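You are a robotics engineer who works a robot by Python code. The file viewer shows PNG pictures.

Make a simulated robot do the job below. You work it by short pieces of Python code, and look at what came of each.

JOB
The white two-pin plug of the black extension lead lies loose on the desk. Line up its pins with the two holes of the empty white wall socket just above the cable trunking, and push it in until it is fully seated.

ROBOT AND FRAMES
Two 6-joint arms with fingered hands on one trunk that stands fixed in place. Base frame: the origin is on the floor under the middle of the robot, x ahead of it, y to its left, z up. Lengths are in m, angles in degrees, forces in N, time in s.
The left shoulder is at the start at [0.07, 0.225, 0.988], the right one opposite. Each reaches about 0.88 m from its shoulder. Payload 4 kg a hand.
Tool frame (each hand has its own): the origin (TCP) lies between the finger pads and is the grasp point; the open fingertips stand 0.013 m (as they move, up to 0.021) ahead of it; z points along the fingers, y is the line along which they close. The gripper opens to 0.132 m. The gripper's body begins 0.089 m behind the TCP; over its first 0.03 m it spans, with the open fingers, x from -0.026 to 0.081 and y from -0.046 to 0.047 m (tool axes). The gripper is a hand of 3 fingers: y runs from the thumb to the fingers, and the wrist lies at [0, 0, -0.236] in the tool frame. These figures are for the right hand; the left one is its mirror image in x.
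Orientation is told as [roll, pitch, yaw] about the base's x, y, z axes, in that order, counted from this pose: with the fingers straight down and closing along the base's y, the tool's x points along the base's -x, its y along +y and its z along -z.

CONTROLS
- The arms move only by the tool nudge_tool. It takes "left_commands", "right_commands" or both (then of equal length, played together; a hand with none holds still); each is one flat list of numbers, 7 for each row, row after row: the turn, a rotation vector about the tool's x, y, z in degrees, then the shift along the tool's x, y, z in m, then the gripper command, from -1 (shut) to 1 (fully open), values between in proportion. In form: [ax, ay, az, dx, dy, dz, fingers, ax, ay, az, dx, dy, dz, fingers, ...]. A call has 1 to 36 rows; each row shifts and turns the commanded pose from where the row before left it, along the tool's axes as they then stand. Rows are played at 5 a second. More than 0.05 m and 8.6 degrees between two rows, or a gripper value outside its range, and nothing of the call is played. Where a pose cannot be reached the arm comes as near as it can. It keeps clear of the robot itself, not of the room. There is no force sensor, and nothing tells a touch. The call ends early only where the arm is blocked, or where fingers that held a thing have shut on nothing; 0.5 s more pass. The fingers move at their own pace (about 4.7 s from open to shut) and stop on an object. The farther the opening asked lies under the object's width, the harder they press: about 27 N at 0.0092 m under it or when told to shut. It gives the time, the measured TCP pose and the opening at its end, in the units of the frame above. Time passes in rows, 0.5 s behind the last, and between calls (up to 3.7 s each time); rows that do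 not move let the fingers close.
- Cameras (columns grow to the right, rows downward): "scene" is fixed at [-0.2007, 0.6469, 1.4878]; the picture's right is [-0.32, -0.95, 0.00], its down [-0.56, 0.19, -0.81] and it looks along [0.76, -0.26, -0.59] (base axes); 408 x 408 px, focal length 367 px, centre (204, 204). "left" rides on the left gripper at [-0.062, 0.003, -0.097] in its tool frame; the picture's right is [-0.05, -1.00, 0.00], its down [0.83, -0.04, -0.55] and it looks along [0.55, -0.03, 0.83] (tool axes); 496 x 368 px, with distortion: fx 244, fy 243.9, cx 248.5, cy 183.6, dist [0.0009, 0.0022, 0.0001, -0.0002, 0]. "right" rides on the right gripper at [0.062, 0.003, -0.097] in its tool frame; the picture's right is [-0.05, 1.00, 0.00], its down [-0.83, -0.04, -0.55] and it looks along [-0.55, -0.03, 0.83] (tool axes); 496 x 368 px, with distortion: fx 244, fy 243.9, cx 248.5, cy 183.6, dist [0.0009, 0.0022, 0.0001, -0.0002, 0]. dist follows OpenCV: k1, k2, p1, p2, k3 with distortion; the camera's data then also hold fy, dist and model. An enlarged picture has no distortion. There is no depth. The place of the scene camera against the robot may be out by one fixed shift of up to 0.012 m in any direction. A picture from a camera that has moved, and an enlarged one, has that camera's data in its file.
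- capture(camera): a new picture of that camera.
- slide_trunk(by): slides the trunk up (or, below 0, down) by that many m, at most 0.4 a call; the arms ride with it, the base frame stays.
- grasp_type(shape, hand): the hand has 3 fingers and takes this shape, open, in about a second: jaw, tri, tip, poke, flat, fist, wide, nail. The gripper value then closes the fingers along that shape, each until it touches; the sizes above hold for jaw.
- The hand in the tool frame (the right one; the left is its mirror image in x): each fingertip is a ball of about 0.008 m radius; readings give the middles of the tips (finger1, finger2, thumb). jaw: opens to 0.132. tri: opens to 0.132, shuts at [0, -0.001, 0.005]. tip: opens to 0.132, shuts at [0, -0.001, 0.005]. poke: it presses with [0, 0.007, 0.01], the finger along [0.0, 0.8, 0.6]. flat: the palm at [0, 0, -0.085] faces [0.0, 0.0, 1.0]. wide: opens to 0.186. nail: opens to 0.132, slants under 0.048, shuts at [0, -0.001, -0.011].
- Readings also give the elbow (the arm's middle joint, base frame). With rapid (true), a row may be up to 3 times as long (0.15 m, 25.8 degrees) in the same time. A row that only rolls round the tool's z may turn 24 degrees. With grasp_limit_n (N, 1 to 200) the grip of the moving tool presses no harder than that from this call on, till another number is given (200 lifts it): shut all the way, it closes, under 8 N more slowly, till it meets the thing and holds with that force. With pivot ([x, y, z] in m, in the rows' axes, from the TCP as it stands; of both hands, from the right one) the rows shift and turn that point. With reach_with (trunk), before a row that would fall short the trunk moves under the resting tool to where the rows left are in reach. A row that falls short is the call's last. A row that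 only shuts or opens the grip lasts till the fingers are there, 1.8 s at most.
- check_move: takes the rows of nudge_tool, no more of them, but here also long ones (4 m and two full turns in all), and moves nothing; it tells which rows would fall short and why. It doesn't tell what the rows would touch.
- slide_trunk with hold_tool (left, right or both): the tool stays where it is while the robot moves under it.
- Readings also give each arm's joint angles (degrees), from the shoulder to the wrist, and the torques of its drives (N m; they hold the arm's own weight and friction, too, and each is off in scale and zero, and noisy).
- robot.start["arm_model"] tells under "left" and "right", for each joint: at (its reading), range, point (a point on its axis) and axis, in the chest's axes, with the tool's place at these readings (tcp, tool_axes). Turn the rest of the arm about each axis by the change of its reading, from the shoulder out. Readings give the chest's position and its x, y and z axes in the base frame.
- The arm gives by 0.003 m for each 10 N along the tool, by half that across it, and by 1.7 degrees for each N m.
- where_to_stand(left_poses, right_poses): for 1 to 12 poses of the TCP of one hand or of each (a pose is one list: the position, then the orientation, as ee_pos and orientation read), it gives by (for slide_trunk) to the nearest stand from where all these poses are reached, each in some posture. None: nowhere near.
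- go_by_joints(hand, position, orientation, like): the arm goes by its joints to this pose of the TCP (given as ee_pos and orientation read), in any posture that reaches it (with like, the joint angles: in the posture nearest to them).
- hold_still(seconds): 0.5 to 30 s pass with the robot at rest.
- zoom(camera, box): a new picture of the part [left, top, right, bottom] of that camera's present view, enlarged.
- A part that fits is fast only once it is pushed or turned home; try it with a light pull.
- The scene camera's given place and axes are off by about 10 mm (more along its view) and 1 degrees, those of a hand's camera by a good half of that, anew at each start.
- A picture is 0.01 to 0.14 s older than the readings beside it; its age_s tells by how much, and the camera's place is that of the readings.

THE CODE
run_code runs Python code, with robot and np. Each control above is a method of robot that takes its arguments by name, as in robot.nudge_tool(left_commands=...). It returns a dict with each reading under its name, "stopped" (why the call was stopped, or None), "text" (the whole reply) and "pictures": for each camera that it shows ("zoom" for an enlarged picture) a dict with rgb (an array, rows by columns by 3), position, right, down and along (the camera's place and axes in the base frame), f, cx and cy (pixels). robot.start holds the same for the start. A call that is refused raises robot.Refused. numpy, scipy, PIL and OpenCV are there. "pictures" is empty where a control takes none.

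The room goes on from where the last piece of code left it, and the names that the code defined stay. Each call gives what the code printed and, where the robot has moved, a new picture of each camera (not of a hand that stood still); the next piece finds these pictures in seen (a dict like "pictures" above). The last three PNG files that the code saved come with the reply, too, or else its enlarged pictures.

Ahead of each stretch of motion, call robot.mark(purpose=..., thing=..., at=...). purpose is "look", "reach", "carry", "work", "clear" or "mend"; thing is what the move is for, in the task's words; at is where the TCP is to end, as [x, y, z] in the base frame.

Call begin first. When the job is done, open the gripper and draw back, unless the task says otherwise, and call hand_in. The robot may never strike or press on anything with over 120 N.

Request:
begin()

```text
The code runs in /workdir/runs/start0.
clock: 0.0
left_ee_pos: [0.2841, 0.7976, 0.9336]
left_orientation: [-0.4, 0.8, 0.0]
left_gripper_width: 0.132
left_shape: jaw
left_fingertips: [[-0.0123, 0.0743, 0.006], [0.0123, 0.0736, 0.0048], [0.0002, -0.0749, 0.0038]]
left_joint angles: [171.9, 69.7, 0.0, 30.7, -71.8, -102.9, 34.3]
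left_joint torques: [23.46, -22.92, 1.46, -2.96, 0.02, 0.39, -0.18]
left_elbow: [0.1133, 0.5276, 1.0966]
right_ee_pos: [0.6605, -0.2233, 0.9385]
right_orientation: [0.0, 0.2, 0.1]
right_gripper_width: 0.1319
right_shape: jaw
right_fingertips: [[0.0119, 0.074, 0.0051], [-0.0115, 0.0735, 0.0049], [0.0007, -0.0749, 0.0034]]
right_joint angles: [134.8, 0.0, 0.0, 51.3, 0.0, -82.6, -90.0]
right_joint torques: [17.14, -0.17, 0.5, -5.15, -0.07, -0.03, -0.05]
right_elbow: [0.3202, -0.2264, 1.1932]
trunk travel left (down, up): [-0.521, 0.319]
chest position: [0.0182, -0.0011, 0.9878]
chest axes: [[0.9998, 0.0, -0.0191], [0.0, 1.0, -0.0001], [0.0191, 0.0001, 0.9998]]
at 0 s; pictures: scene, right, left
```

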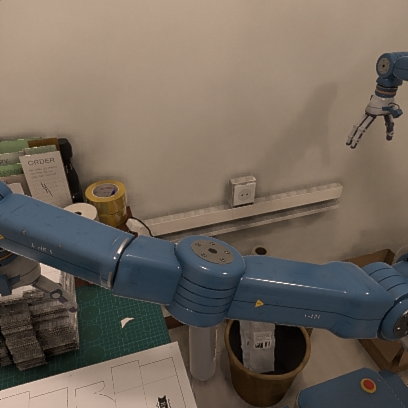

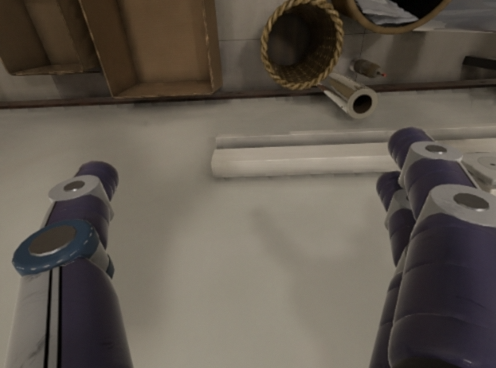

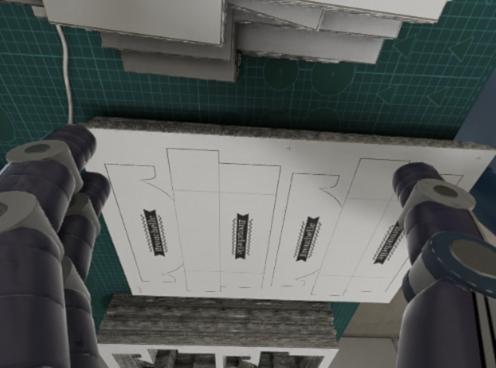

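```python
import json
print(robot.start.keys())
print(robot.start['arm_model'])
for k,v in robot.start['pictures'].items():
    print(k,{a:b for a,b in v.items() if a!='rgb'})
from PIL import Image
def Z(cam,box,name):
    r=robot.zoom(camera=cam,box=box)
    p=r['pictures']['zoom']
    Image.fromarray(p['rgb']).save(name)
    return p
a=Z('scene',[0,0,408,408],'a.png')
print({a:b for a,b in a.items() if a!='rgb'},a['rgb'].shape)
b=Z('scene',[208,158,276,226],'b.png')
c=Z('scene',[70,170,190,290],'c.png')
```

```text
dict_keys(['stopped', 'text', 'clock', 'left_ee_pos', 'left_orientation', 'left_gripper_width', 'left_shape', 'left_fingertips', 'left_joint angles', 'left_joint torques', 'left_elbow', 'right_ee_pos', 'right_orientation', 'right_gripper_width', 'right_shape', 'right_fingertips', 'right_joint angles', 'right_joint torques', 'right_elbow', 'trunk travel left (down, up)', 'chest position', 'chest axes', 'pictures', 'arm_model'])
{'left': {'at': [171.94, 69.71, 0.0, 30.73, -71.83, -102.89, 34.33], 'range': [[-66.0, 170.0], [-23.0, 147.0], [0.0, 0.0], [2.0, 144.0], [-164.0, 164.0], [-115.0, 115.0], [-172.0, 172.0]], 'point': [[0.0511, 0.1549, 0.0014], [0.0511, 0.2249, 0.0014], [0.0552, 0.3157, 0.0347], [0.0945, 0.5275, 0.1088], [0.1247, 0.6238, 0.141], [0.242, 0.7978, 0.1914], [0.2434, 0.7976, 0.1365]], 'axis': [[0.0, -1.0, -0.0001], [-0.9926, 0.0, 0.1214], [0.0, 0.0, 0.0], [-0.1138, 0.3468, -0.931], [-0.5433, -0.8063, -0.2339], [0.8258, -0.5635, 0.024], [-0.0261, 0.0044, 0.9997]], 'slides': [False, False, False, False, False, False, False], 'tcp': [0.2482, 0.7968, -0.0448], 'tool_axes': [[-0.9997, -0.0006, -0.0261], [-0.0005, 1.0, -0.0044], [0.0261, -0.0044, -0.9997]]}, 'right': {'at': [134.79, 0.0, 0.0, 51.28, 0.0, -82.55, -90.0], 'range': [[-66.0, 170.0], [-23.0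, 147.0], [0.0, 0.0], [2.0, 144.0], [-164.0, 164.0], [-115.0, 115.0], [-172.0, 172.0]], 'point': [[0.0511, -0.1551, 0.0014], [0.0511, -0.2251, 0.0014], [0.1185, -0.2251, 0.0708], [0.2972, -0.2251, 0.2121], [0.4012, -0.2251, 0.2324], [0.6161, -0.2251, 0.2121], [0.618, -0.2251, 0.1571]], 'axis': [[0.0, -1.0, -0.0001], [0.718, 0.0001, -0.6961], [0.0, 0.0, 0.0], [0.0, 1.0, 0.0001], [0.9956, 0.0, -0.0941], [0.0, -1.0, 0.0], [0.0358, 0.0, -0.9994]], 'slides': [False, False, False, False, False, False, False], 'tcp': [0.6245, -0.2251, -0.0241], 'tool_axes': [[-0.9994, 0.0, -0.0358], [0.0, 1.0, 0.0], [0.0358, 0.0, -0.9994]]}}
scene {'position': array([-0.2007,  0.6469,  1.4878]), 'right': array([-0.3229, -0.9464,  0.    ]), 'down': array([-0.561 ,  0.1914, -0.8054]), 'along': array([ 0.7622, -0.26  , -0.5928]), 'f': 366.7, 'cx': 204.0, 'cy': 204.0, 'age_s': 0.107}
right {'position': array([ 0.597 , -0.2215,  1.0372]), 'right': array([ 0.0504,  0.9987, -0.001 ]), 'down': array([ 0.8324, -0.0414,  0.5526]), 'along': array([ 0.5519, -0.0288, -0.8334]), 'f': 244.0, 'cx': 248.5, 'cy': 183.6, 'fy': 243.9, 'dist': array([ 0.0009,  0.0022,  0.0001, -0.0002,  0.    ]), 'model': 'radial', 'age_s': 0.12}
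left {'position': array([0.3457, 0.8   , 1.0295]), 'right': array([ 0.0522, -0.9986,  0.0045]), 'down': array([-0.8235, -0.0405,  0.5657]), 'along': array([-0.5648, -0.0332, -0.8245]), 'f': 244.0, 'cx': 248.5, 'cy': 183.6, 'fy': 243.9, 'dist': array([ 0.0009,  0.0022,  0.0001, -0.0002,  0.    ]), 'model': 'radial', 'age_s': 0.105}
{'position': array([-0.2007,  0.6469,  1.4878]), 'right': array([-0.3229, -0.9464,  0.    ]), 'down': array([-0.561 ,  0.1914, -0.8054]), 'along': array([ 0.7622, -0.26  , -0.5928]), 'f': 366.7, 'cx': 204.0, 'cy': 204.0, 'age_s': 0.107} (408, 408, 3)
at 0 s; pictures: a.png, b.png, c.png
```

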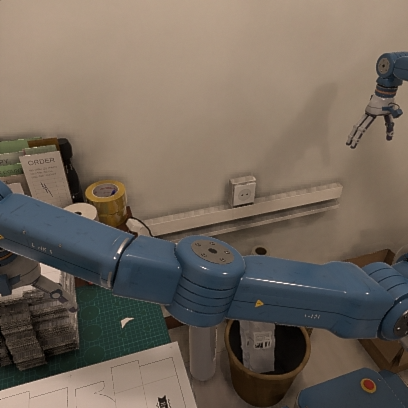

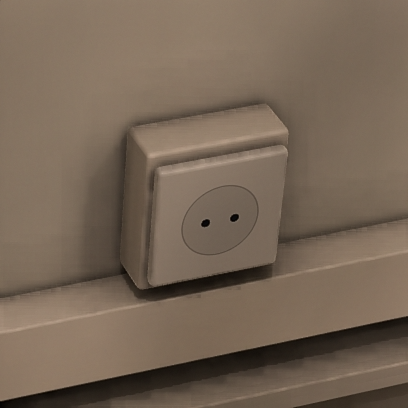

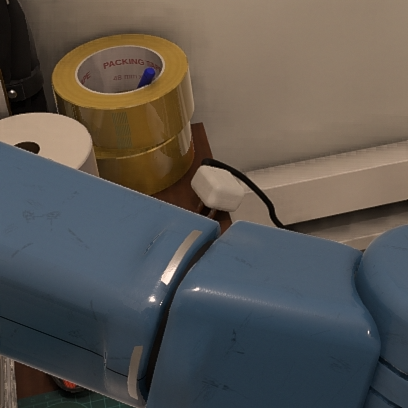

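```python
def Z(cam,box,name,s=2):
    r=robot.zoom(camera=cam,box=box)
    p=r['pictures']['zoom']
    im=Image.fromarray(p['rgb'])
    im=im.resize((im.width*s,im.height*s),Image.BICUBIC)
    im.save(name)
    return p
a=Z('scene',[110,200,170,260],'a.png')
b=Z('scene',[0,120,204,324],'b.png')
c=Z('scene',[0,204,204,408],'c.png')
```

```text
at 0 s; pictures: a.png, b.png, c.png
```

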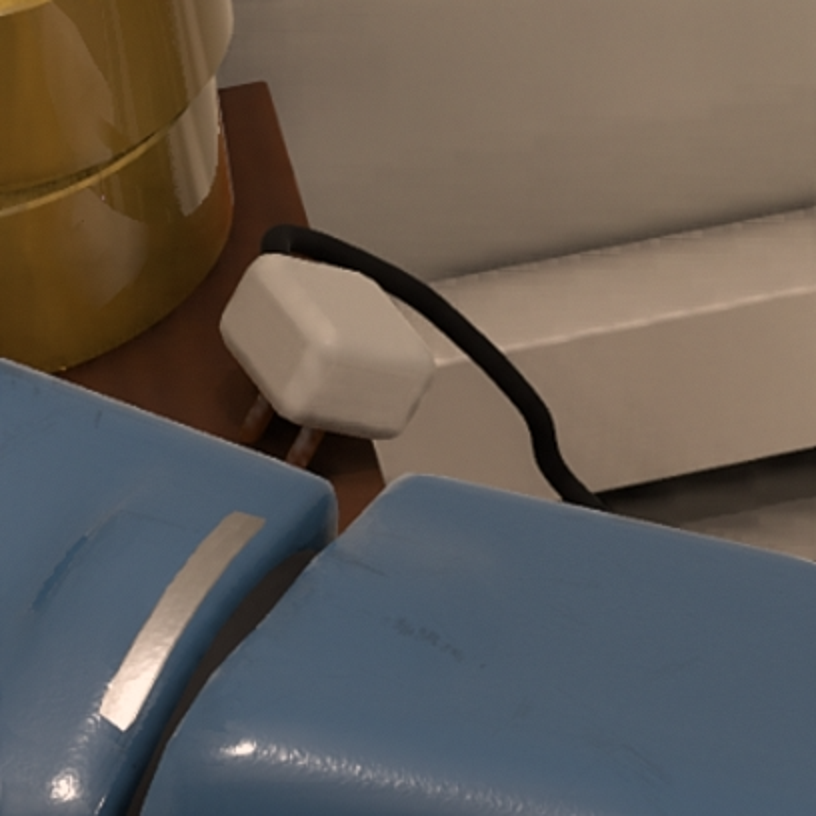

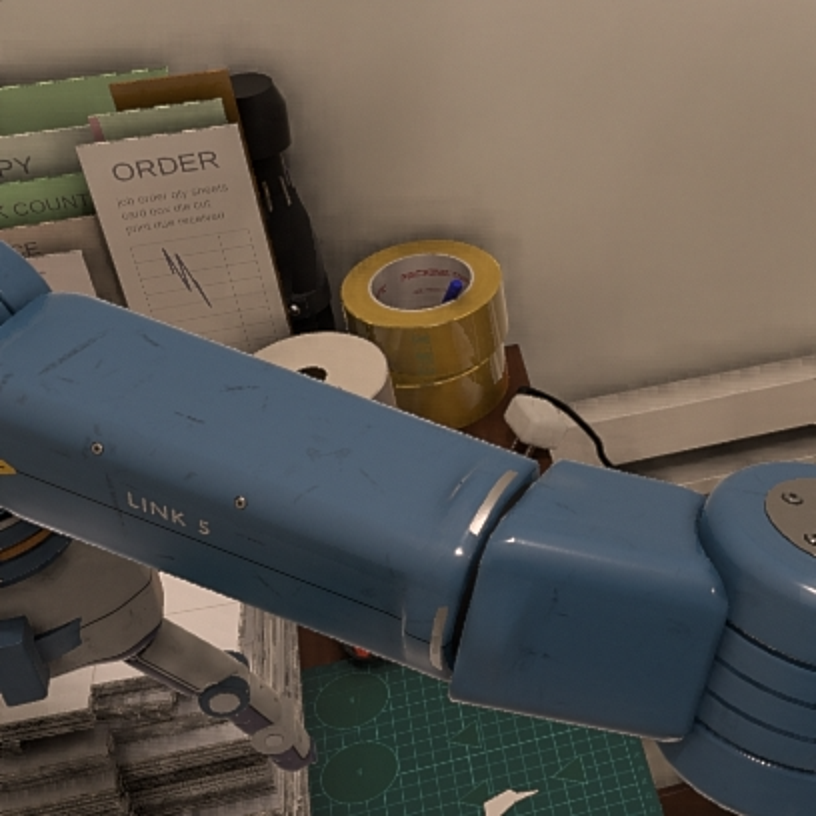

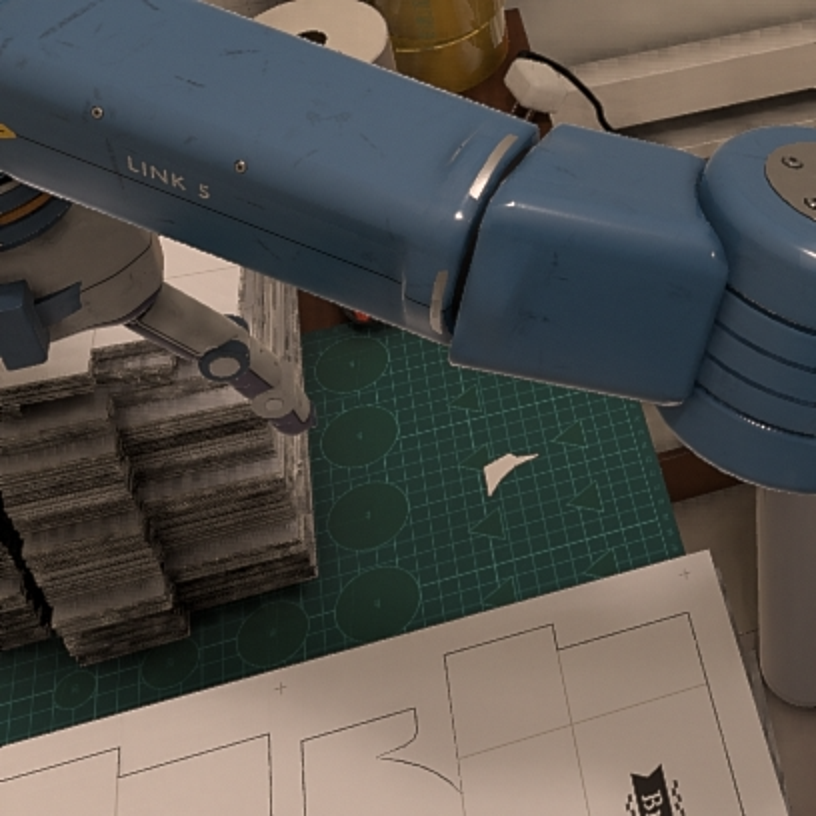

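```python
a2=Z('right',[400,120,496,216],'a2.png')
b2=Z('right',[248,0,496,184],'b2.png')
c2=Z('scene',[140,160,388,408],'c2.png')
print({a:b for a,b in a2.items() if a!='rgb'},a2['rgb'].shape)
```

```text
{'position': array([ 0.597 , -0.2215,  1.0372]), 'right': array([ 0.0504,  0.9987, -0.001 ]), 'down': array([ 0.8324, -0.0414,  0.5526]), 'along': array([ 0.5519, -0.0288, -0.8334]), 'f': 937.3, 'cx': -458.3, 'cy': 244.2, 'age_s': 0.12} (369, 496, 3)
at 0 s; pictures: a2.png, b2.png, c2.png
```

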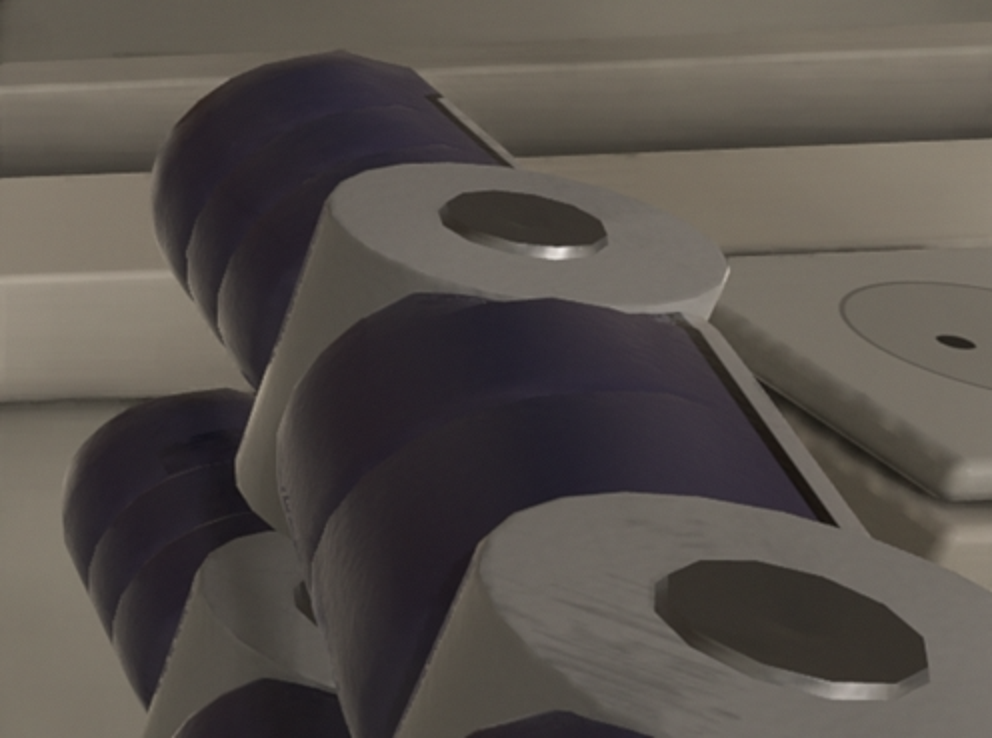

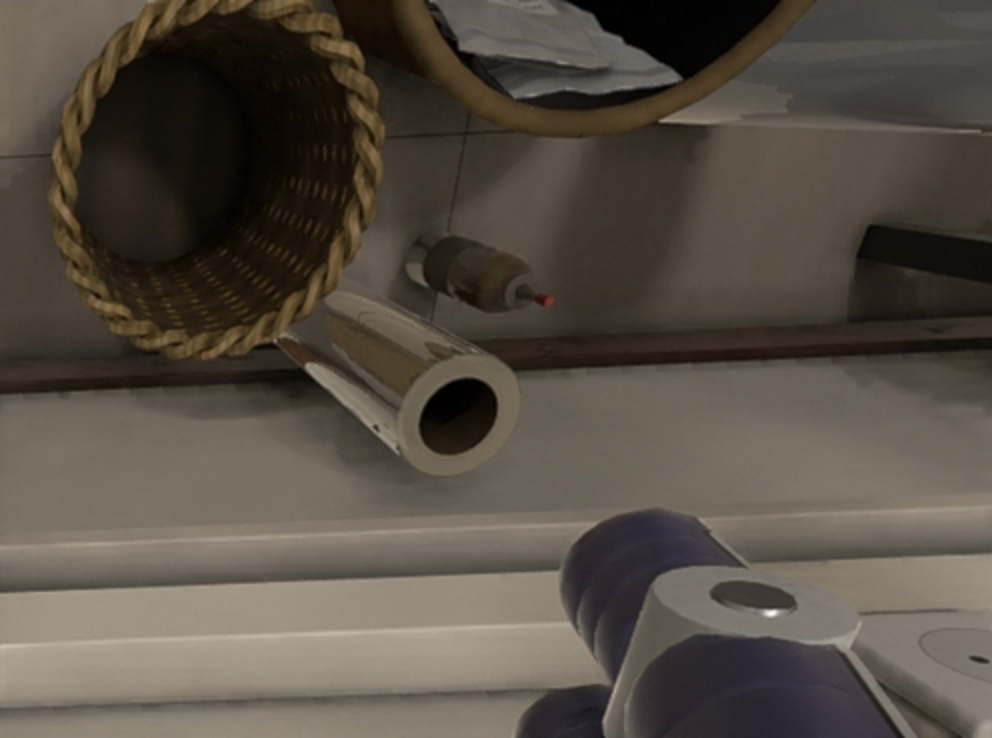

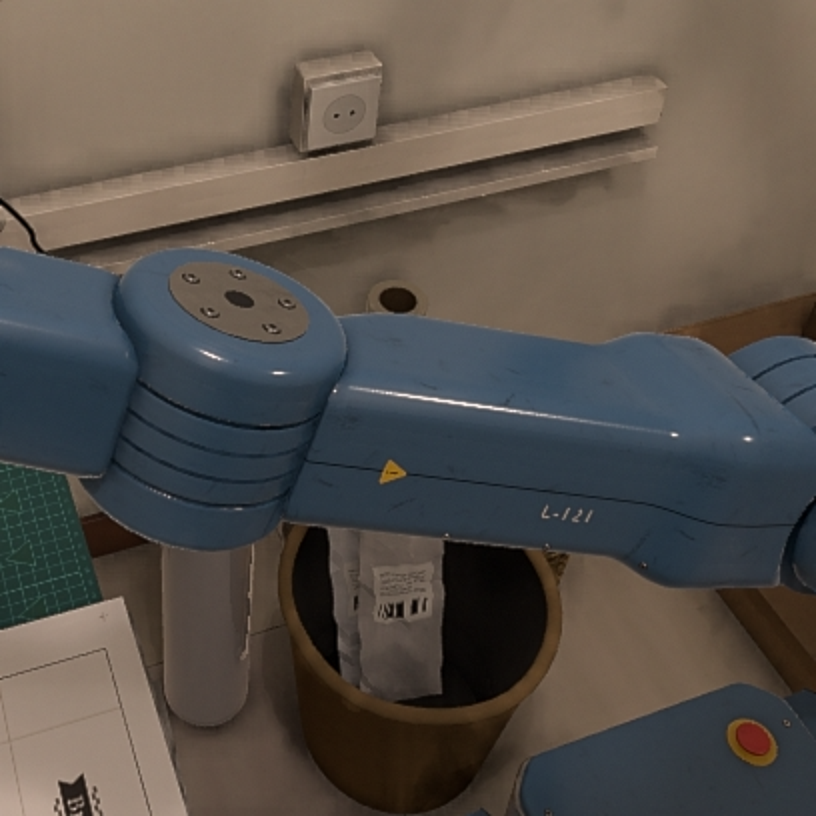

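```python
def ray(p,u,v):
    d=p['along']+p['right']*(u-p['cx'])/p['f']+p['down']*(v-p['cy'])/p.get('fy',p['f'])
    return np.array(p['position']),d/np.linalg.norm(d)
def tri(rays):
    A=np.zeros((3,3));b=np.zeros(3)
    for o,d in rays:
        M=np.eye(3)-np.outer(d,d);A+=M;b+=M@o
    x=np.linalg.solve(A,b)
    return x,[np.linalg.norm(np.cross(x-o,d)) for o,d in rays]
def proj(p,X):
    d=np.array(X)-p['position']
    z=d@p['along']
    return np.array([p['cx']+p['f']*(d@p['right'])/z,p['cy']+p.get('fy',p['f'])*(d@p['down'])/z])
def hit(r,ax,val):
    o,d=r;return o+d*(val-o[ax])/d[ax]
np.set_printoptions(precision=4,suppress=True)
S=robot.start['pictures']['scene'];R0=robot.start['pictures']['right'];L0=robot.start['pictures']['left']
hR=ray(S,208+234.5/6,158+218/6);hL=ray(S,208+205.5/6,158+223/6)
x,e=tri([hR,ray(a2,478,171)]);print(x,e)
print(hit(hL,0,x[0]),hit(hR,0,x[0]))
# trunking's right end, top front corner
print(tri([ray(S,140+665/816*248,160+88/816*248),ray(R0,212,160)]))
# plug
pr=ray(S,110+325/13.6,200+340/13.6)
for z in [0.7,0.72,0.75,0.78,0.8]: print(z,hit(pr,2,z),hit(ray(S,110+265/13.6,200+82/13.6),2,z))
# desk: cutting mat circles, left camera
for (us,vs),(ul,vl) in [((378/4,204+602/4),(332,75)),((273/4,204+633/4),(281,71))]:
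    print(tri([ray(S,us,vs),ray(L0,ul,vl)]))
```

```text
[0.7967 0.1381 0.7143] [np.float64(0.0018009239235300826), np.float64(0.0018009239235302016)]
[0.7967 0.1585 0.7171] [0.7967 0.1392 0.7164]
(array([ 0.801 , -0.2958,  0.6519]), [np.float64(0.002668184100174214), np.float64(0.002668184100174207)])
0.7 [0.7756 0.5629 0.7   ] [0.8871 0.559  0.7   ]
0.72 [0.7508 0.565  0.72  ] [0.8595 0.5612 0.72  ]
0.75 [0.7136 0.5682 0.75  ] [0.8181 0.5646 0.75  ]
0.78 [0.6765 0.5714 0.78  ] [0.7767 0.5679 0.78  ]
0.8 [0.6517 0.5736 0.8   ] [0.749  0.5702 0.8   ]
(array([0.2975, 0.7193, 0.763 ]), [np.float64(0.008319394084797321), np.float64(0.008319394084797462)])
(array([0.2983, 0.7722, 0.7597]), [np.float64(0.009390295676248493), np.float64(0.009390295676248578)])
at 0 s; pictures: none, as the robot has not moved
```

```python
from scipy.spatial.transform import Rotation as Rot, Slerp
from scipy.optimize import least_squares
RB=np.diag([-1.,1,-1])
def o2R(o): return Rot.from_euler('xyz',o,degrees=True).as_matrix()@RB
def R2o(R): return Rot.from_matrix(R@RB).as_euler('xyz',degrees=True)
def rows_from(poses,grips):
    out=[]
    for (p0,Ra),(p1,Rb),g in zip(poses[:-1],poses[1:],grips):
        rv=Rot.from_matrix(Ra.T@Rb).as_rotvec(degrees=True)
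        d=Ra.T@(p1-p0)
        out+=list(map(float,rv))+list(map(float,d))+[float(g)]
    return out
def bez(P,t):
    P=[np.array(p,float) for p in P]
    while len(P)>1: P=[a*(1-t)+b*t for a,b in zip(P[:-1],P[1:])]
    return P[0]
def ease(t): return 0.5*t+0.5*(3*t*t-2*t**3)
def path(P,Ra,Rb,n):
    sl=Slerp([0,1],Rot.from_matrix([Ra,Rb]))
    return [(bez(P,ease(i/n)),sl(min(1,ease(i/n))).as_matrix()) for i in range(n+1)]
AM=robot.start['arm_model']
def fk(q,hand='left',chest=None,cax=None):
    m=AM[hand];R=np.eye(3);t=np.zeros(3);pts=[]
    for i in range(7):
        p=np.array(m['point'][i]);a=np.array(m['axis'][i])
        pts.append(R@p+t)
        if np.linalg.norm(a)<.5: continue
        Ri=Rot.from_rotvec(a/np.linalg.norm(a)*np.radians(q[i]-m['at'][i])).as_matrix()
        t=t+R@(p-Ri@p);R=R@Ri
    c=np.array(robot.start['chest position'] if chest is None else chest);C=np.array(robot.start['chest axes'] if cax is None else cax).T
    return c+C@(R@np.array(m['tcp'])+t),C@R@np.array(m['tool_axes']).T,[c+C@p for p in pts]
p,R,pts=fk(robot.start['left_joint angles']);print(p,R2o(R),pts[3])
p,R,pts=fk(robot.start['right_joint angles'],'right');print(p,R2o(R),pts[3])
# heights of the things on the way
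b0=hit(ray(S,317/4,204+575/4),2,0.757);print('stack foot',b0)
print('stack top',hit(ray(S,240/4,204+270/4),1,b0[1]))
t0=hit(ray(S,440/4,120+425/4),2,0.755);print('tape foot',t0, hit(ray(S,425/4,120+327/4),0,t0[0]))
last=robot.start
def cur(r=None,h='left'):
    r=r or last
    return np.array(r[h+'_ee_pos']),o2R(r[h+'_orientation'])
p0,Ra=cur()
ps=path([p0,[0.33,0.66,0.99],[0.55,0.54,0.97],[0.66,0.53,0.90]],Ra,o2R([15,0,0]),18)
print(robot.check_move(left_commands=rows_from(ps,[1]*18))['text'])
```

```text
[0.2654 0.7957 0.9382] [-0.2683 -0.3901  0.0246] [0.1148 0.5264 1.0947]
[ 0.6418 -0.2262  0.9518] [-0.0057 -0.8971  0.0001] [ 0.3194 -0.2262  1.1942]
stack foot [0.3239 0.7571 0.757 ]
stack top [0.3888 0.7571 0.9318]
tape foot [0.7254 0.6403 0.755 ] [0.7254 0.6372 0.8486]
left hand would fall short: row 1, 2, 3, 4, 5, 6, 17, 18 (row 1: joint 1 at its end (1 is at the shoulder); short by 0.006 m and 0.0 degrees; the last pose is in reach with the trunk moved by 0.05 m; with reach_with the robot looks for a place from which the rows are in reach)
left fingertips at the last pose, as now bent (base frame): [[0.671, 0.602, 0.914], [0.647, 0.602, 0.914], [0.659, 0.458, 0.875]]
at 0 s; pictures: scene
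```

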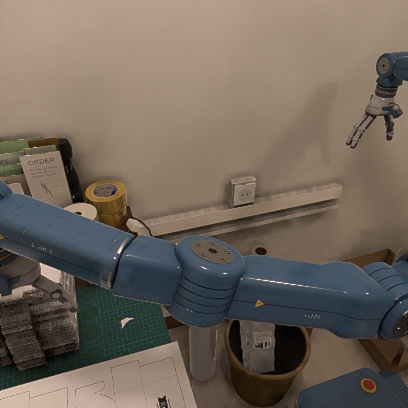

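```python
print('floor roll',hit(ray(S,140+205/816*248,160+700/816*248),2,0))
p0,Ra=cur()
def path2(P,Ra,Rb,n,t0=0.0,t1=1.0):
    sl=Slerp([0,1],Rot.from_matrix([Ra,Rb]))
    out=[]
    for i in range(n+1):
        t=i/n;u=np.clip((t-t0)/(t1-t0),0,1)
        out.append((bez(P,ease(t)),sl(float(np.clip(ease(u),0,1))).as_matrix()))
    return out
def stats(rows):
    r=np.array(rows).reshape(-1,7)
    return len(r),np.linalg.norm(r[:,:3],axis=1).max().round(2),np.linalg.norm(r[:,3:6],axis=1).max().round(4)
ps=path2([p0,[0.28,0.62,0.932],[0.42,0.54,0.93],[0.635,0.525,0.925]],Ra,o2R([15,-25,0]),18,0.2)
rows=rows_from(ps,np.linspace(1,0.5,18))
print(stats(rows));print(np.array([p for p,_ in ps]))
print(robot.check_move(left_commands=rows)['text'])
a=Z('left',[0,0,496,368],'a.png')
```

```text
floor roll [0.58   0.3882 0.    ]
(18, np.float64(2.6), np.float64(0.0337))
[[0.2841 0.7976 0.9336]
 [0.2842 0.7807 0.9334]
 [0.2855 0.7604 0.9332]
 [0.2888 0.7377 0.933 ]
 [0.2947 0.7135 0.9327]
 [0.3039 0.6889 0.9324]
 [0.3166 0.6646 0.932 ]
 [0.3332 0.6414 0.9316]
 [0.3535 0.6198 0.9311]
 [0.3774 0.6003 0.9306]
 [0.4044 0.5832 0.93  ]
 [0.4341 0.5685 0.9294]
 [0.4654 0.5563 0.9287]
 [0.4977 0.5465 0.928 ]
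 [0.5298 0.5389 0.9274]
 [0.5607 0.5333 0.9267]
 [0.5893 0.5293 0.926 ]
 [0.6144 0.5267 0.9255]
 [0.635  0.525  0.925 ]]
left hand would fall short: row 1, 2, 3, 4, 5, 6, 7, 8, 9, 10 (row 1: joint 1 at its end (1 is at the shoulder); short by 0.01 m and 0.0 degrees; another posture of the arm reaches the last pose; with reach_with the robot looks for a place from which the rows are in reach)
left fingertips at the last pose, as now bent (base frame): [[0.638, 0.596, 0.943], [0.617, 0.596, 0.932], [0.644, 0.453, 0.902]]
at 0 s; pictures: scene, a.png
```

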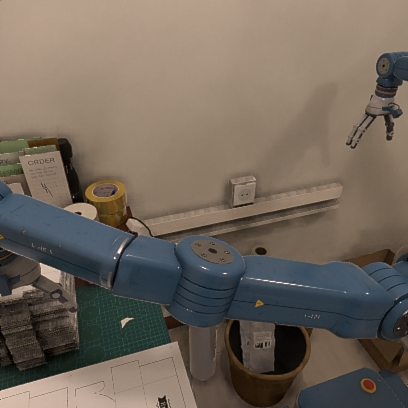

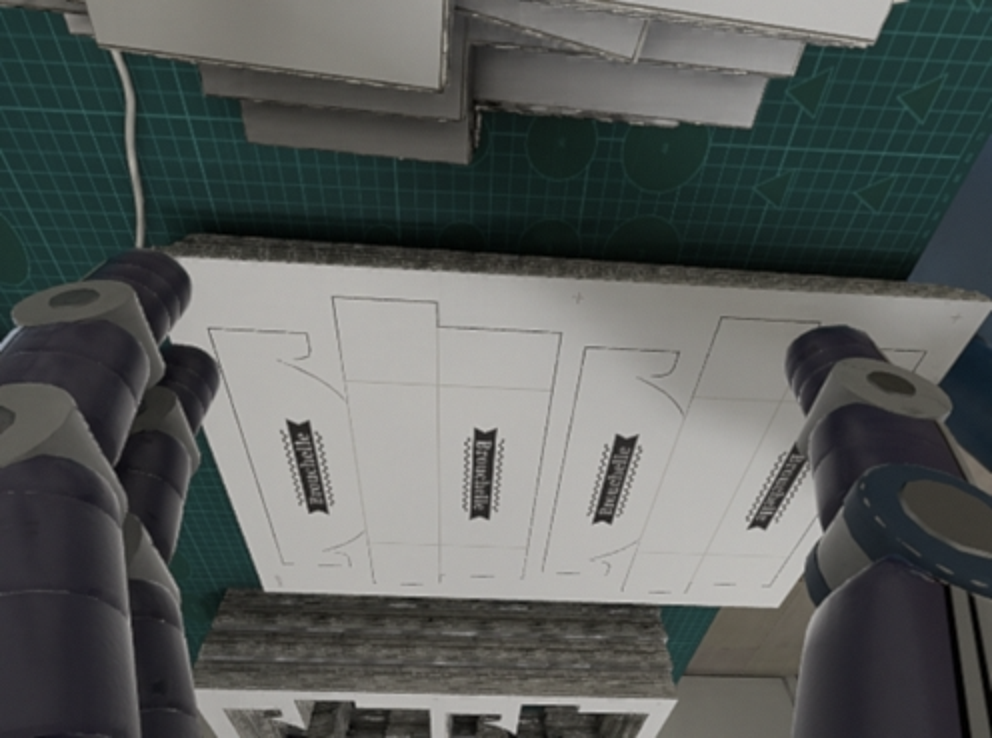

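```python
OFF=np.array([0.0187,0.002,-0.007])
def ik(p,R,q0,dz=0,hand='left'):
    idx=[0,1,3,4,5,6]
    ch=np.array(robot.start['chest position'])+[0,0,dz]
    def f(x):
        q=np.zeros(7);q[idx]=x
        a,B,_=fk(q,hand,ch)
        return np.r_[(a+OFF-p)*10,Rot.from_matrix(B.T@R).as_rotvec()]
    s=least_squares(f,np.array(q0)[idx]);q=np.zeros(7);q[idx]=s.x
    return q,np.linalg.norm(s.fun)
for dz in [0.06,0.1]:
    up=np.array([0,0,dz])
    ps=path2([p0+up,[0.36,0.70,0.93+dz*.6],[0.50,0.55,0.935],[0.635,0.525,0.92]],Ra,o2R([15,-25,0]),16,0.0)
    q=robot.start['left_joint angles']
    for p,R in ps[::2]:
        q,e=ik(p,R,q,dz);print(p,q.round(0),round(e,3))
    rows=rows_from(ps,np.linspace(1,0.5,16))
    print(robot.check_move(left_commands=rows)['text'])
# stack's top corner seen by both cameras
print(tri([ray(S,686/4,204+574/4),ray(L0,957/2,317/2)]),tri([ray(S,281/4,204+688/4),ray(L0,578/2,298/2)]))
```

```text
[0.2841 0.7976 0.9936] [ 167.   68.    0.   28.  -68. -103.   33.] 0.0
[0.3045 0.772  0.9866] [ 192.   76.    0.   48.  -88. -107.   47.] 0.0
[0.3377 0.7331 0.9765] [ 216.   90.    0.   61. -109. -117.   57.] 0.035
[0.3829 0.6849 0.9646] [ 210.   90.    0.   72. -101. -113.   70.] 0.083
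[0.4374 0.6341 0.9521] [ 205.   90.    0.   85.  -98. -104.   84.] 0.048
[0.4961 0.5884 0.9405] [ 217.  109.    0.   92. -118. -112.   89.] 0.0
[0.5527 0.5542 0.931 ] [ 225.  126.    0.   92. -138. -116.   86.] 0.0
[0.6009 0.5338 0.9241] [ 230.  136.    0.   88. -152. -114.   82.] 0.0
[0.635 0.525 0.92 ] [ 232.  142.    0.   84. -160. -111.   80.] 0.0
left hand would fall short: row 1, 2, 3, 4, 5, 6, 7, 8, 9, 10, 11, 13 (row 1: joint 1 at its end (1 is at the shoulder); short by 0.006 m and 1.0 degrees; another posture of the arm reaches the last pose; with reach_with the robot looks for a place from which the rows are in reach)
left fingertips at the last pose, as now bent (base frame): [[0.638, 0.597, 0.878], [0.617, 0.597, 0.867], [0.644, 0.453, 0.837]]
[0.2841 0.7976 1.0336] [ 167.   68.    0.   28.  -68. -103.   33.] 0.0
[0.3045 0.772  1.0224] [ 194.   77.    0.   48.  -90. -107.   47.] 0.0
[0.3377 0.7331 1.0061] [ 214.   90.    0.   60. -108. -117.   57.] 0.056
[0.3829 0.6849 0.9864] [ 206.   90.    0.   71. -100. -112.   70.] 0.116
[0.4374 0.6341 0.9661] [ 200.   90.    0.   85.  -98. -102.   84.] 0.087
[0.4961 0.5884 0.9478] [ 206.  102.    0.   94. -111. -101.   93.] 0.0
[0.5527 0.5542 0.9337] [ 218.  123.    0.   93. -135. -110.   89.] 0.0
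[0.6009 0.5338 0.9246] [ 223.  135.    0.   90. -149. -109.   85.] 0.0
[0.635 0.525 0.92 ] [ 226.  141.    0.   85. -158. -106.   82.] 0.0
left hand would fall short: row 1, 2, 3, 4, 5, 6, 7, 8, 9, 10, 11, 12 (row 1: joint 1 at its end (1 is at the shoulder); short by 0.007 m and 1.0 degrees; another posture of the arm reaches the last pose; with reach_with the robot looks for a place from which the rows are in reach)
left fingertips at the last pose, as now bent (base frame): [[0.639, 0.597, 0.838], [0.617, 0.598, 0.828], [0.644, 0.454, 0.797]]
(array([0.2341, 0.5652, 0.8082]), [np.float64(0.008256916525881097), np.float64(0.008256916525881066)]) (array([0.235 , 0.7611, 0.8074]), [np.float64(0.009025138916084072), np.float64(0.00902513891608382)])
at 0 s; pictures: scene
```

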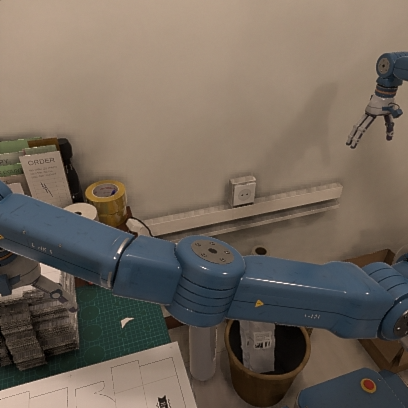

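```python
print('stack top corner',tri([ray(S,90/4,204+382/4),ray(L0,443/2,85/2)]))
dz=0.08;up=np.array([0,0,dz])
ps=path2([p0+up,[0.41,0.765,1.015],[0.57,0.66,1.01],[0.635,0.525,0.92]],Ra,o2R([15,-25,0]),16,0.2)
q=robot.start['left_joint angles']
for p,R in ps:
    q,e=ik(p,R,q,dz);print(p,q.round(0),round(e,3))
for p,o in [([0.69,0.57,0.78],[30,-15,0]),([0.69,0.57,0.78],[15,-30,0]),([0.78,0.149,0.716],[0,-45,0]),([0.78,0.149,0.716],[0,-80,0])]:
    q2,e=ik(np.array(p),o2R(o),q,dz);print(p,o,q2.round(0),round(e,3))
a=Z('scene',[0,240,110,350],'a.png')
```

```text
stack top corner (array([0.336 , 0.8167, 0.9338]), [np.float64(0.008484962836636243), np.float64(0.008484962836636217)])
[0.2841 0.7976 1.0136] [ 167.   68.    0.   28.  -68. -103.   33.] 0.0
[0.2982 0.7937 1.0137] [ 162.   67.    0.   26.  -63. -102.   33.] 0.0
[0.3165 0.7879 1.0138] [ 156.   65.    0.   25.  -58. -101.   33.] 0.0
[0.3386 0.7798 1.0136] [ 150.   62.    0.   23.  -52. -101.   34.] 0.0
[0.364  0.7691 1.013 ] [150.  61.   0.  26. -50. -99.  38.] 0.0
[0.3919 0.7557 1.0117] [152.  60.   0.  32. -50. -95.  43.] 0.0
[0.4216 0.7396 1.0095] [153.  59.   0.  38. -49. -91.  48.] 0.0
[0.4521 0.7208 1.006 ] [154.  57.   0.  44. -49. -86.  54.] 0.0
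[0.4824 0.6997 1.0011] [155.  56.   0.  50. -48. -81.  59.] 0.0
[0.5116 0.6767 0.9944] [155.  54.   0.  56. -48. -75.  65.] 0.0
[0.5389 0.6525 0.9861] [155.  52.   0.  61. -48. -69.  70.] 0.0
[0.5634 0.6277 0.9762] [154.  50.   0.  67. -49. -62.  76.] 0.0
[0.5847 0.6032 0.965 ] [153.  47.   0.  72. -50. -56.  82.] 0.0
[0.6025 0.5798 0.953 ] [151.  45.   0.  76. -52. -51.  88.] 0.0
[0.6167 0.5584 0.9409] [150.  43.   0.  79. -54. -45.  93.] 0.0
[0.6274 0.5398 0.9296] [149.  40.   0.  82. -56. -41.  99.] 0.0
[0.635 0.525 0.92 ] [147.  39.   0.  85. -59. -38. 104.] 0.0
[0.69, 0.57, 0.78] [30, -15, 0] [110.  25.   0.  53. -50. -39. 104.] 0.0
[0.69, 0.57, 0.78] [15, -30, 0] [119.  36.   0.  66. -39. -18.  91.] 0.0
[0.78, 0.149, 0.716] [0, -45, 0] [106. -10.   0.  70.  30.   9.  69.] 0.0
[0.78, 0.149, 0.716] [0, -80, 0] [ 92. -10.   0.  71.  11.  59.  86.] 0.0
at 0 s; pictures: a.png
```

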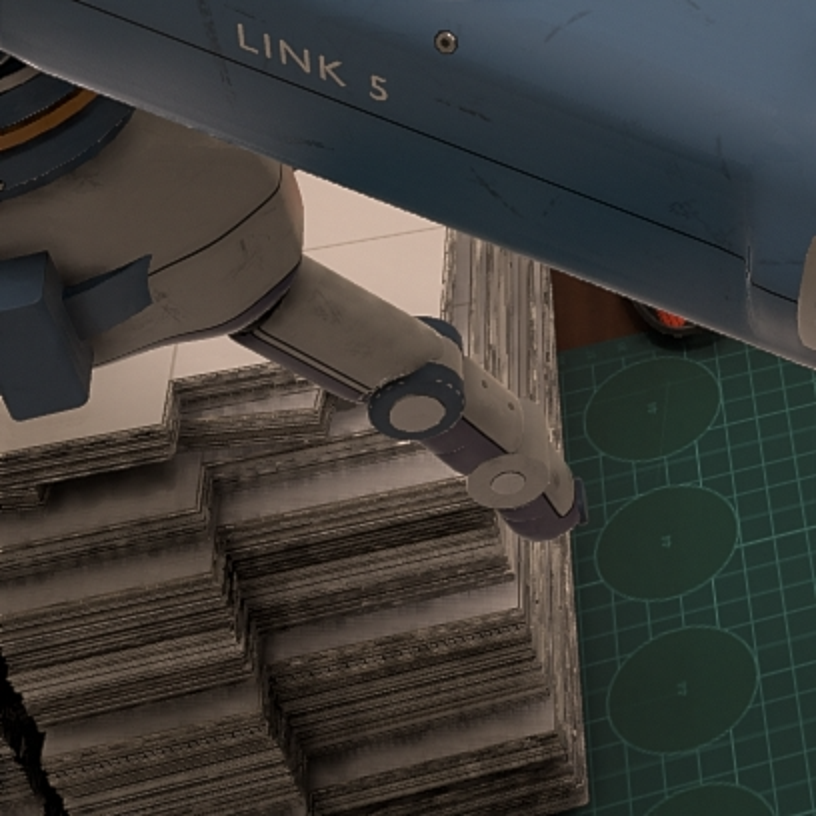

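```python
robot.mark(purpose='reach',thing='white two-pin plug',at=[0.635,0.525,0.92])
last=robot.slide_trunk(by=0.08)
print(last['text'])
p0,Ra=cur()
ps=path2([p0,[0.41,0.765,1.015],[0.57,0.66,1.01],[0.635,0.525,0.92]],Ra,o2R([15,-25,0]),16,0.2)
rows=rows_from(ps,np.linspace(1,0.5,16));print(stats(rows))
c=robot.check_move(left_commands=rows)['text'];print(c)
if 'fall short' not in c:
    last=robot.nudge_tool(left_commands=rows);print(last['text'])
```

```text
clock: 1.5
left_ee_pos: [0.2841, 0.7971, 1.0122]
left_orientation: [-0.5, 0.8, 0.0]
left_gripper_width: 0.132
left_shape: jaw
left_fingertips: [[-0.0123, 0.0743, 0.006], [0.0123, 0.0736, 0.0048], [0.0002, -0.0749, 0.0038]]
left_joint angles: [171.9, 69.8, 0.0, 30.5, -71.9, -103.0, 34.1]
left_joint torques: [4.2, -23.29, 1.06, -3.12, 0.15, 0.26, -0.18]
left_elbow: [0.1166, 0.5285, 1.1745]
right_ee_pos: [0.6625, -0.2246, 1.0185]
right_orientation: [0.0, 0.4, -0.1]
right_gripper_width: 0.1319
right_shape: jaw
right_fingertips: [[0.0119, 0.074, 0.0051], [-0.0115, 0.0735, 0.0049], [0.0007, -0.0749, 0.0034]]
right_joint angles: [135.0, 0.0, 0.0, 51.9, 0.0, -82.3, -90.0]
right_joint torques: [18.73, 0.25, 1.02, -5.03, -0.06, -0.08, 0.03]
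right_elbow: [0.3193, -0.2269, 1.2752]
trunk travel left (down, up): [-0.601, 0.239]
chest position: [0.0202, 0.0013, 1.0688]
chest axes: [[0.9998, 0.0, -0.0195], [0.0, 1.0, -0.0003], [0.0195, 0.0003, 0.9998]]
(16, np.float64(2.93), np.float64(0.0377))
every row is in reach
left fingertips at the last pose, as now bent (base frame): [[0.639, 0.598, 0.939], [0.617, 0.598, 0.928], [0.644, 0.455, 0.897]]
clock: 5.2
left_ee_pos: [0.6341, 0.5251, 0.9184]
left_orientation: [15.9, -24.9, -0.7]
left_gripper_width: 0.0963
left_shape: jaw
left_fingertips: [[-0.0118, 0.0575, 0.0055], [0.0122, 0.0566, 0.0045], [-0.0004, -0.058, 0.0036]]
left_joint angles: [148.1, 39.0, 0.0, 85.8, -61.6, -37.0, 106.3]
left_joint torques: [10.95, -10.47, 1.37, -6.43, -0.23, 0.71, -0.28]
left_elbow: [0.2272, 0.4271, 1.2655]
right_ee_pos: [0.6611, -0.2259, 1.0183]
right_orientation: [0.0, 0.4, -0.1]
right_gripper_width: 0.1319
right_shape: jaw
right_fingertips: [[0.0119, 0.074, 0.0051], [-0.0115, 0.0735, 0.0049], [0.0007, -0.0749, 0.0034]]
right_joint angles: [135.1, 0.0, 0.0, 52.0, 0.0, -82.3, -90.0]
right_joint torques: [17.34, 0.32, 0.77, -5.26, -0.14, -0.21, -0.01]
right_elbow: [0.3193, -0.2269, 1.2752]
left joints allow a turn about the tool's z of: [270.0, -70.0]
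trunk travel left (down, up): [-0.601, 0.239]
chest position: [0.0201, 0.0008, 1.0688]
chest axes: [[0.9998, 0.0, -0.0194], [0.0, 1.0, 0.0002], [0.0194, -0.0003, 0.9998]]
at 5 s; pictures: scene, right, left
```

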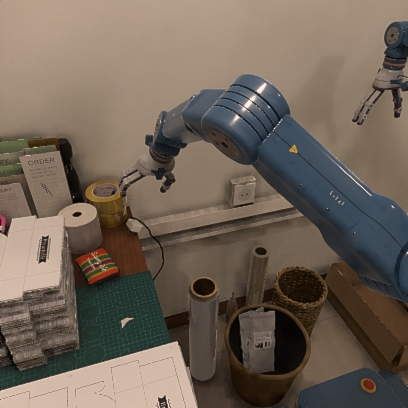

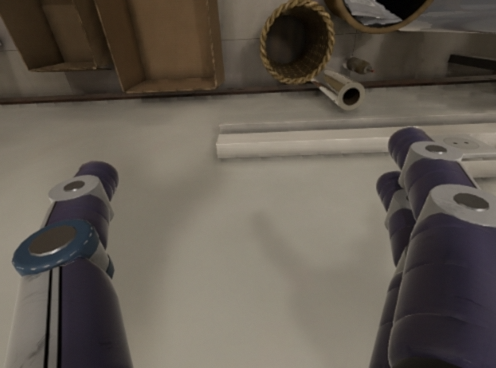

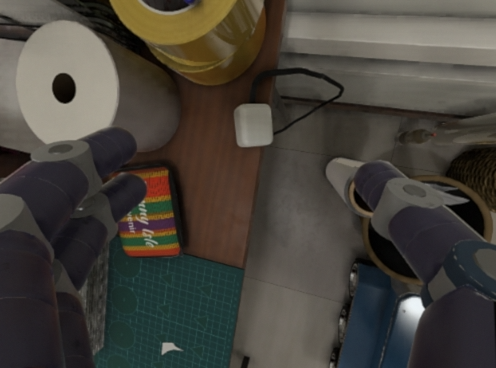

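```python
L1=seen['left'];R1=seen['right'];S1=seen['scene'];st1=last
zL1=Z('left',[212,90,296,152],'a.png')
zS1=Z('scene',[110,200,170,260],'b.png')
zS1b=Z('scene',[80,170,230,320],'c.png')
print({a:b for a,b in zL1.items() if a!='rgb'},zL1['rgb'].shape)
```

```text
{'position': array([0.6503, 0.5011, 1.0293]), 'right': array([ 0.1527, -0.9622, -0.2257]), 'down': array([-0.9752, -0.1837,  0.1234]), 'along': array([-0.1602,  0.2013, -0.9664]), 'f': 1440.9, 'cx': 215.2, 'cy': 554.1, 'age_s': 0.096} (369, 496, 3)
at 5 s; pictures: a.png, b.png, c.png
```

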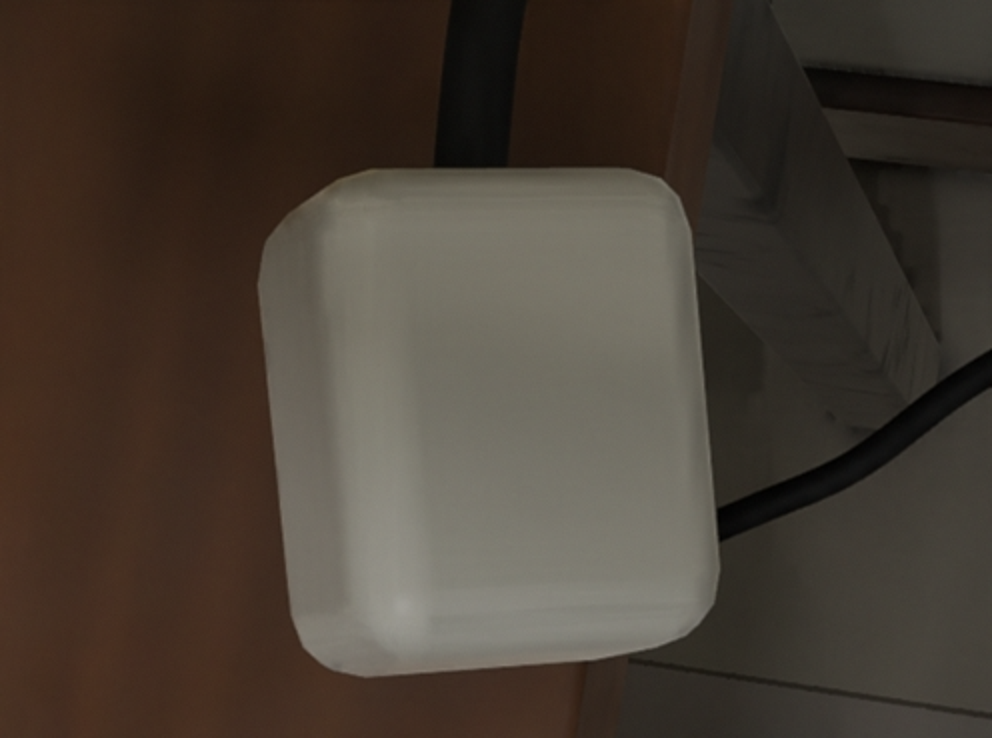

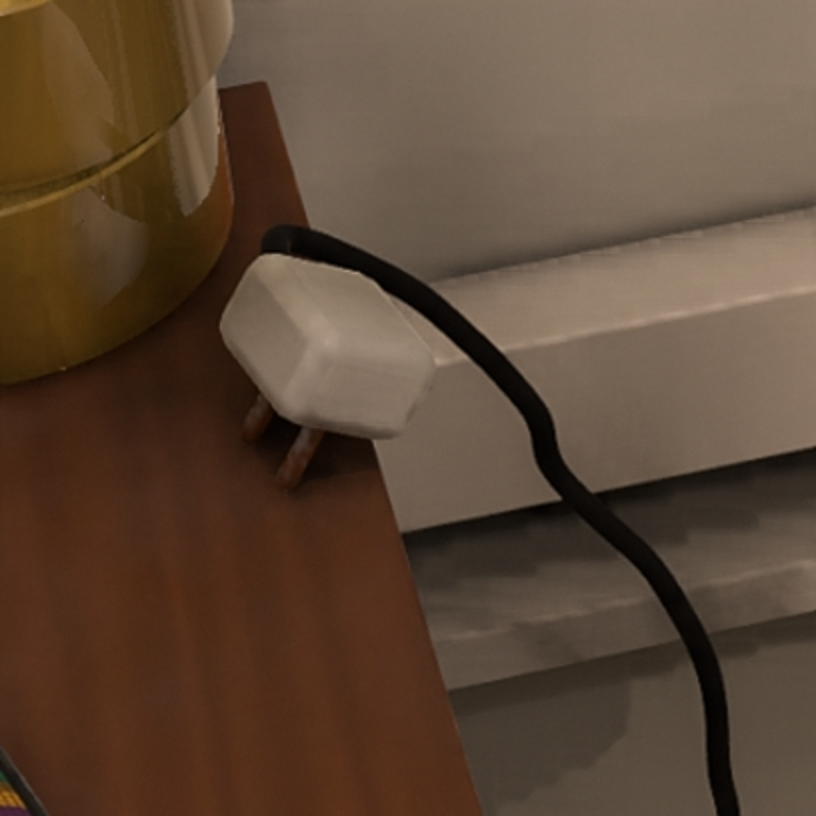

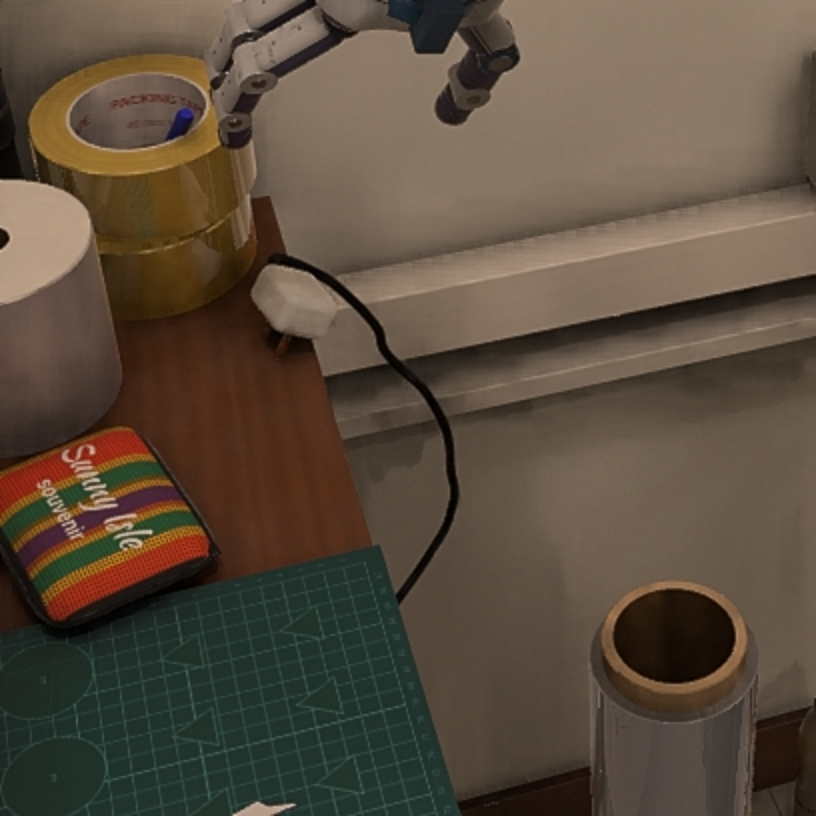

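```python
import cv2
def mosaic(cam,k=3):
    W,H=(408,408) if cam=='scene' else (496,368)
    base=robot.capture(camera=cam)['pictures'][cam]
    out=np.zeros((H*k,W*k,3),np.uint8)
    F=base['f']*k;CX=base['cx']*k;CY=base['cy']*k
    for i in range(k):
        for j in range(k):
            box=[int(np.floor(W*j/k)),int(np.floor(H*i/k)),int(np.ceil(W*(j+1)/k)),int(np.ceil(H*(i+1)/k))]
            p=robot.zoom(camera=cam,box=box)['pictures']['zoom']
            s=F/p['f']
            M=np.array([[s,0,CX-s*p['cx']+0.5*s-0.5],[0,s,CY-s*p['cy']+0.5*s-0.5]])
            w=cv2.warpAffine(p['rgb'],M,(W*k,H*k),flags=cv2.INTER_CUBIC,borderMode=cv2.BORDER_REPLICATE)
            out[i*H:(i+1)*H,j*W:(j+1)*W]=w[i*H:(i+1)*H,j*W:(j+1)*W]
    d={a:base[a] for a in ['position','right','down','along']}
    d.update(rgb=out,f=F,cx=CX,cy=CY)
    return d
mL1=mosaic('left');mS1=mosaic('scene',4);mR1=mosaic('right')
Image.fromarray(mL1['rgb']).save('a.png');Image.fromarray(mS1['rgb']).save('b.png');Image.fromarray(mR1['rgb']).save('c.png')
```

```text
at 5 s; pictures: a.png, b.png, c.png
```

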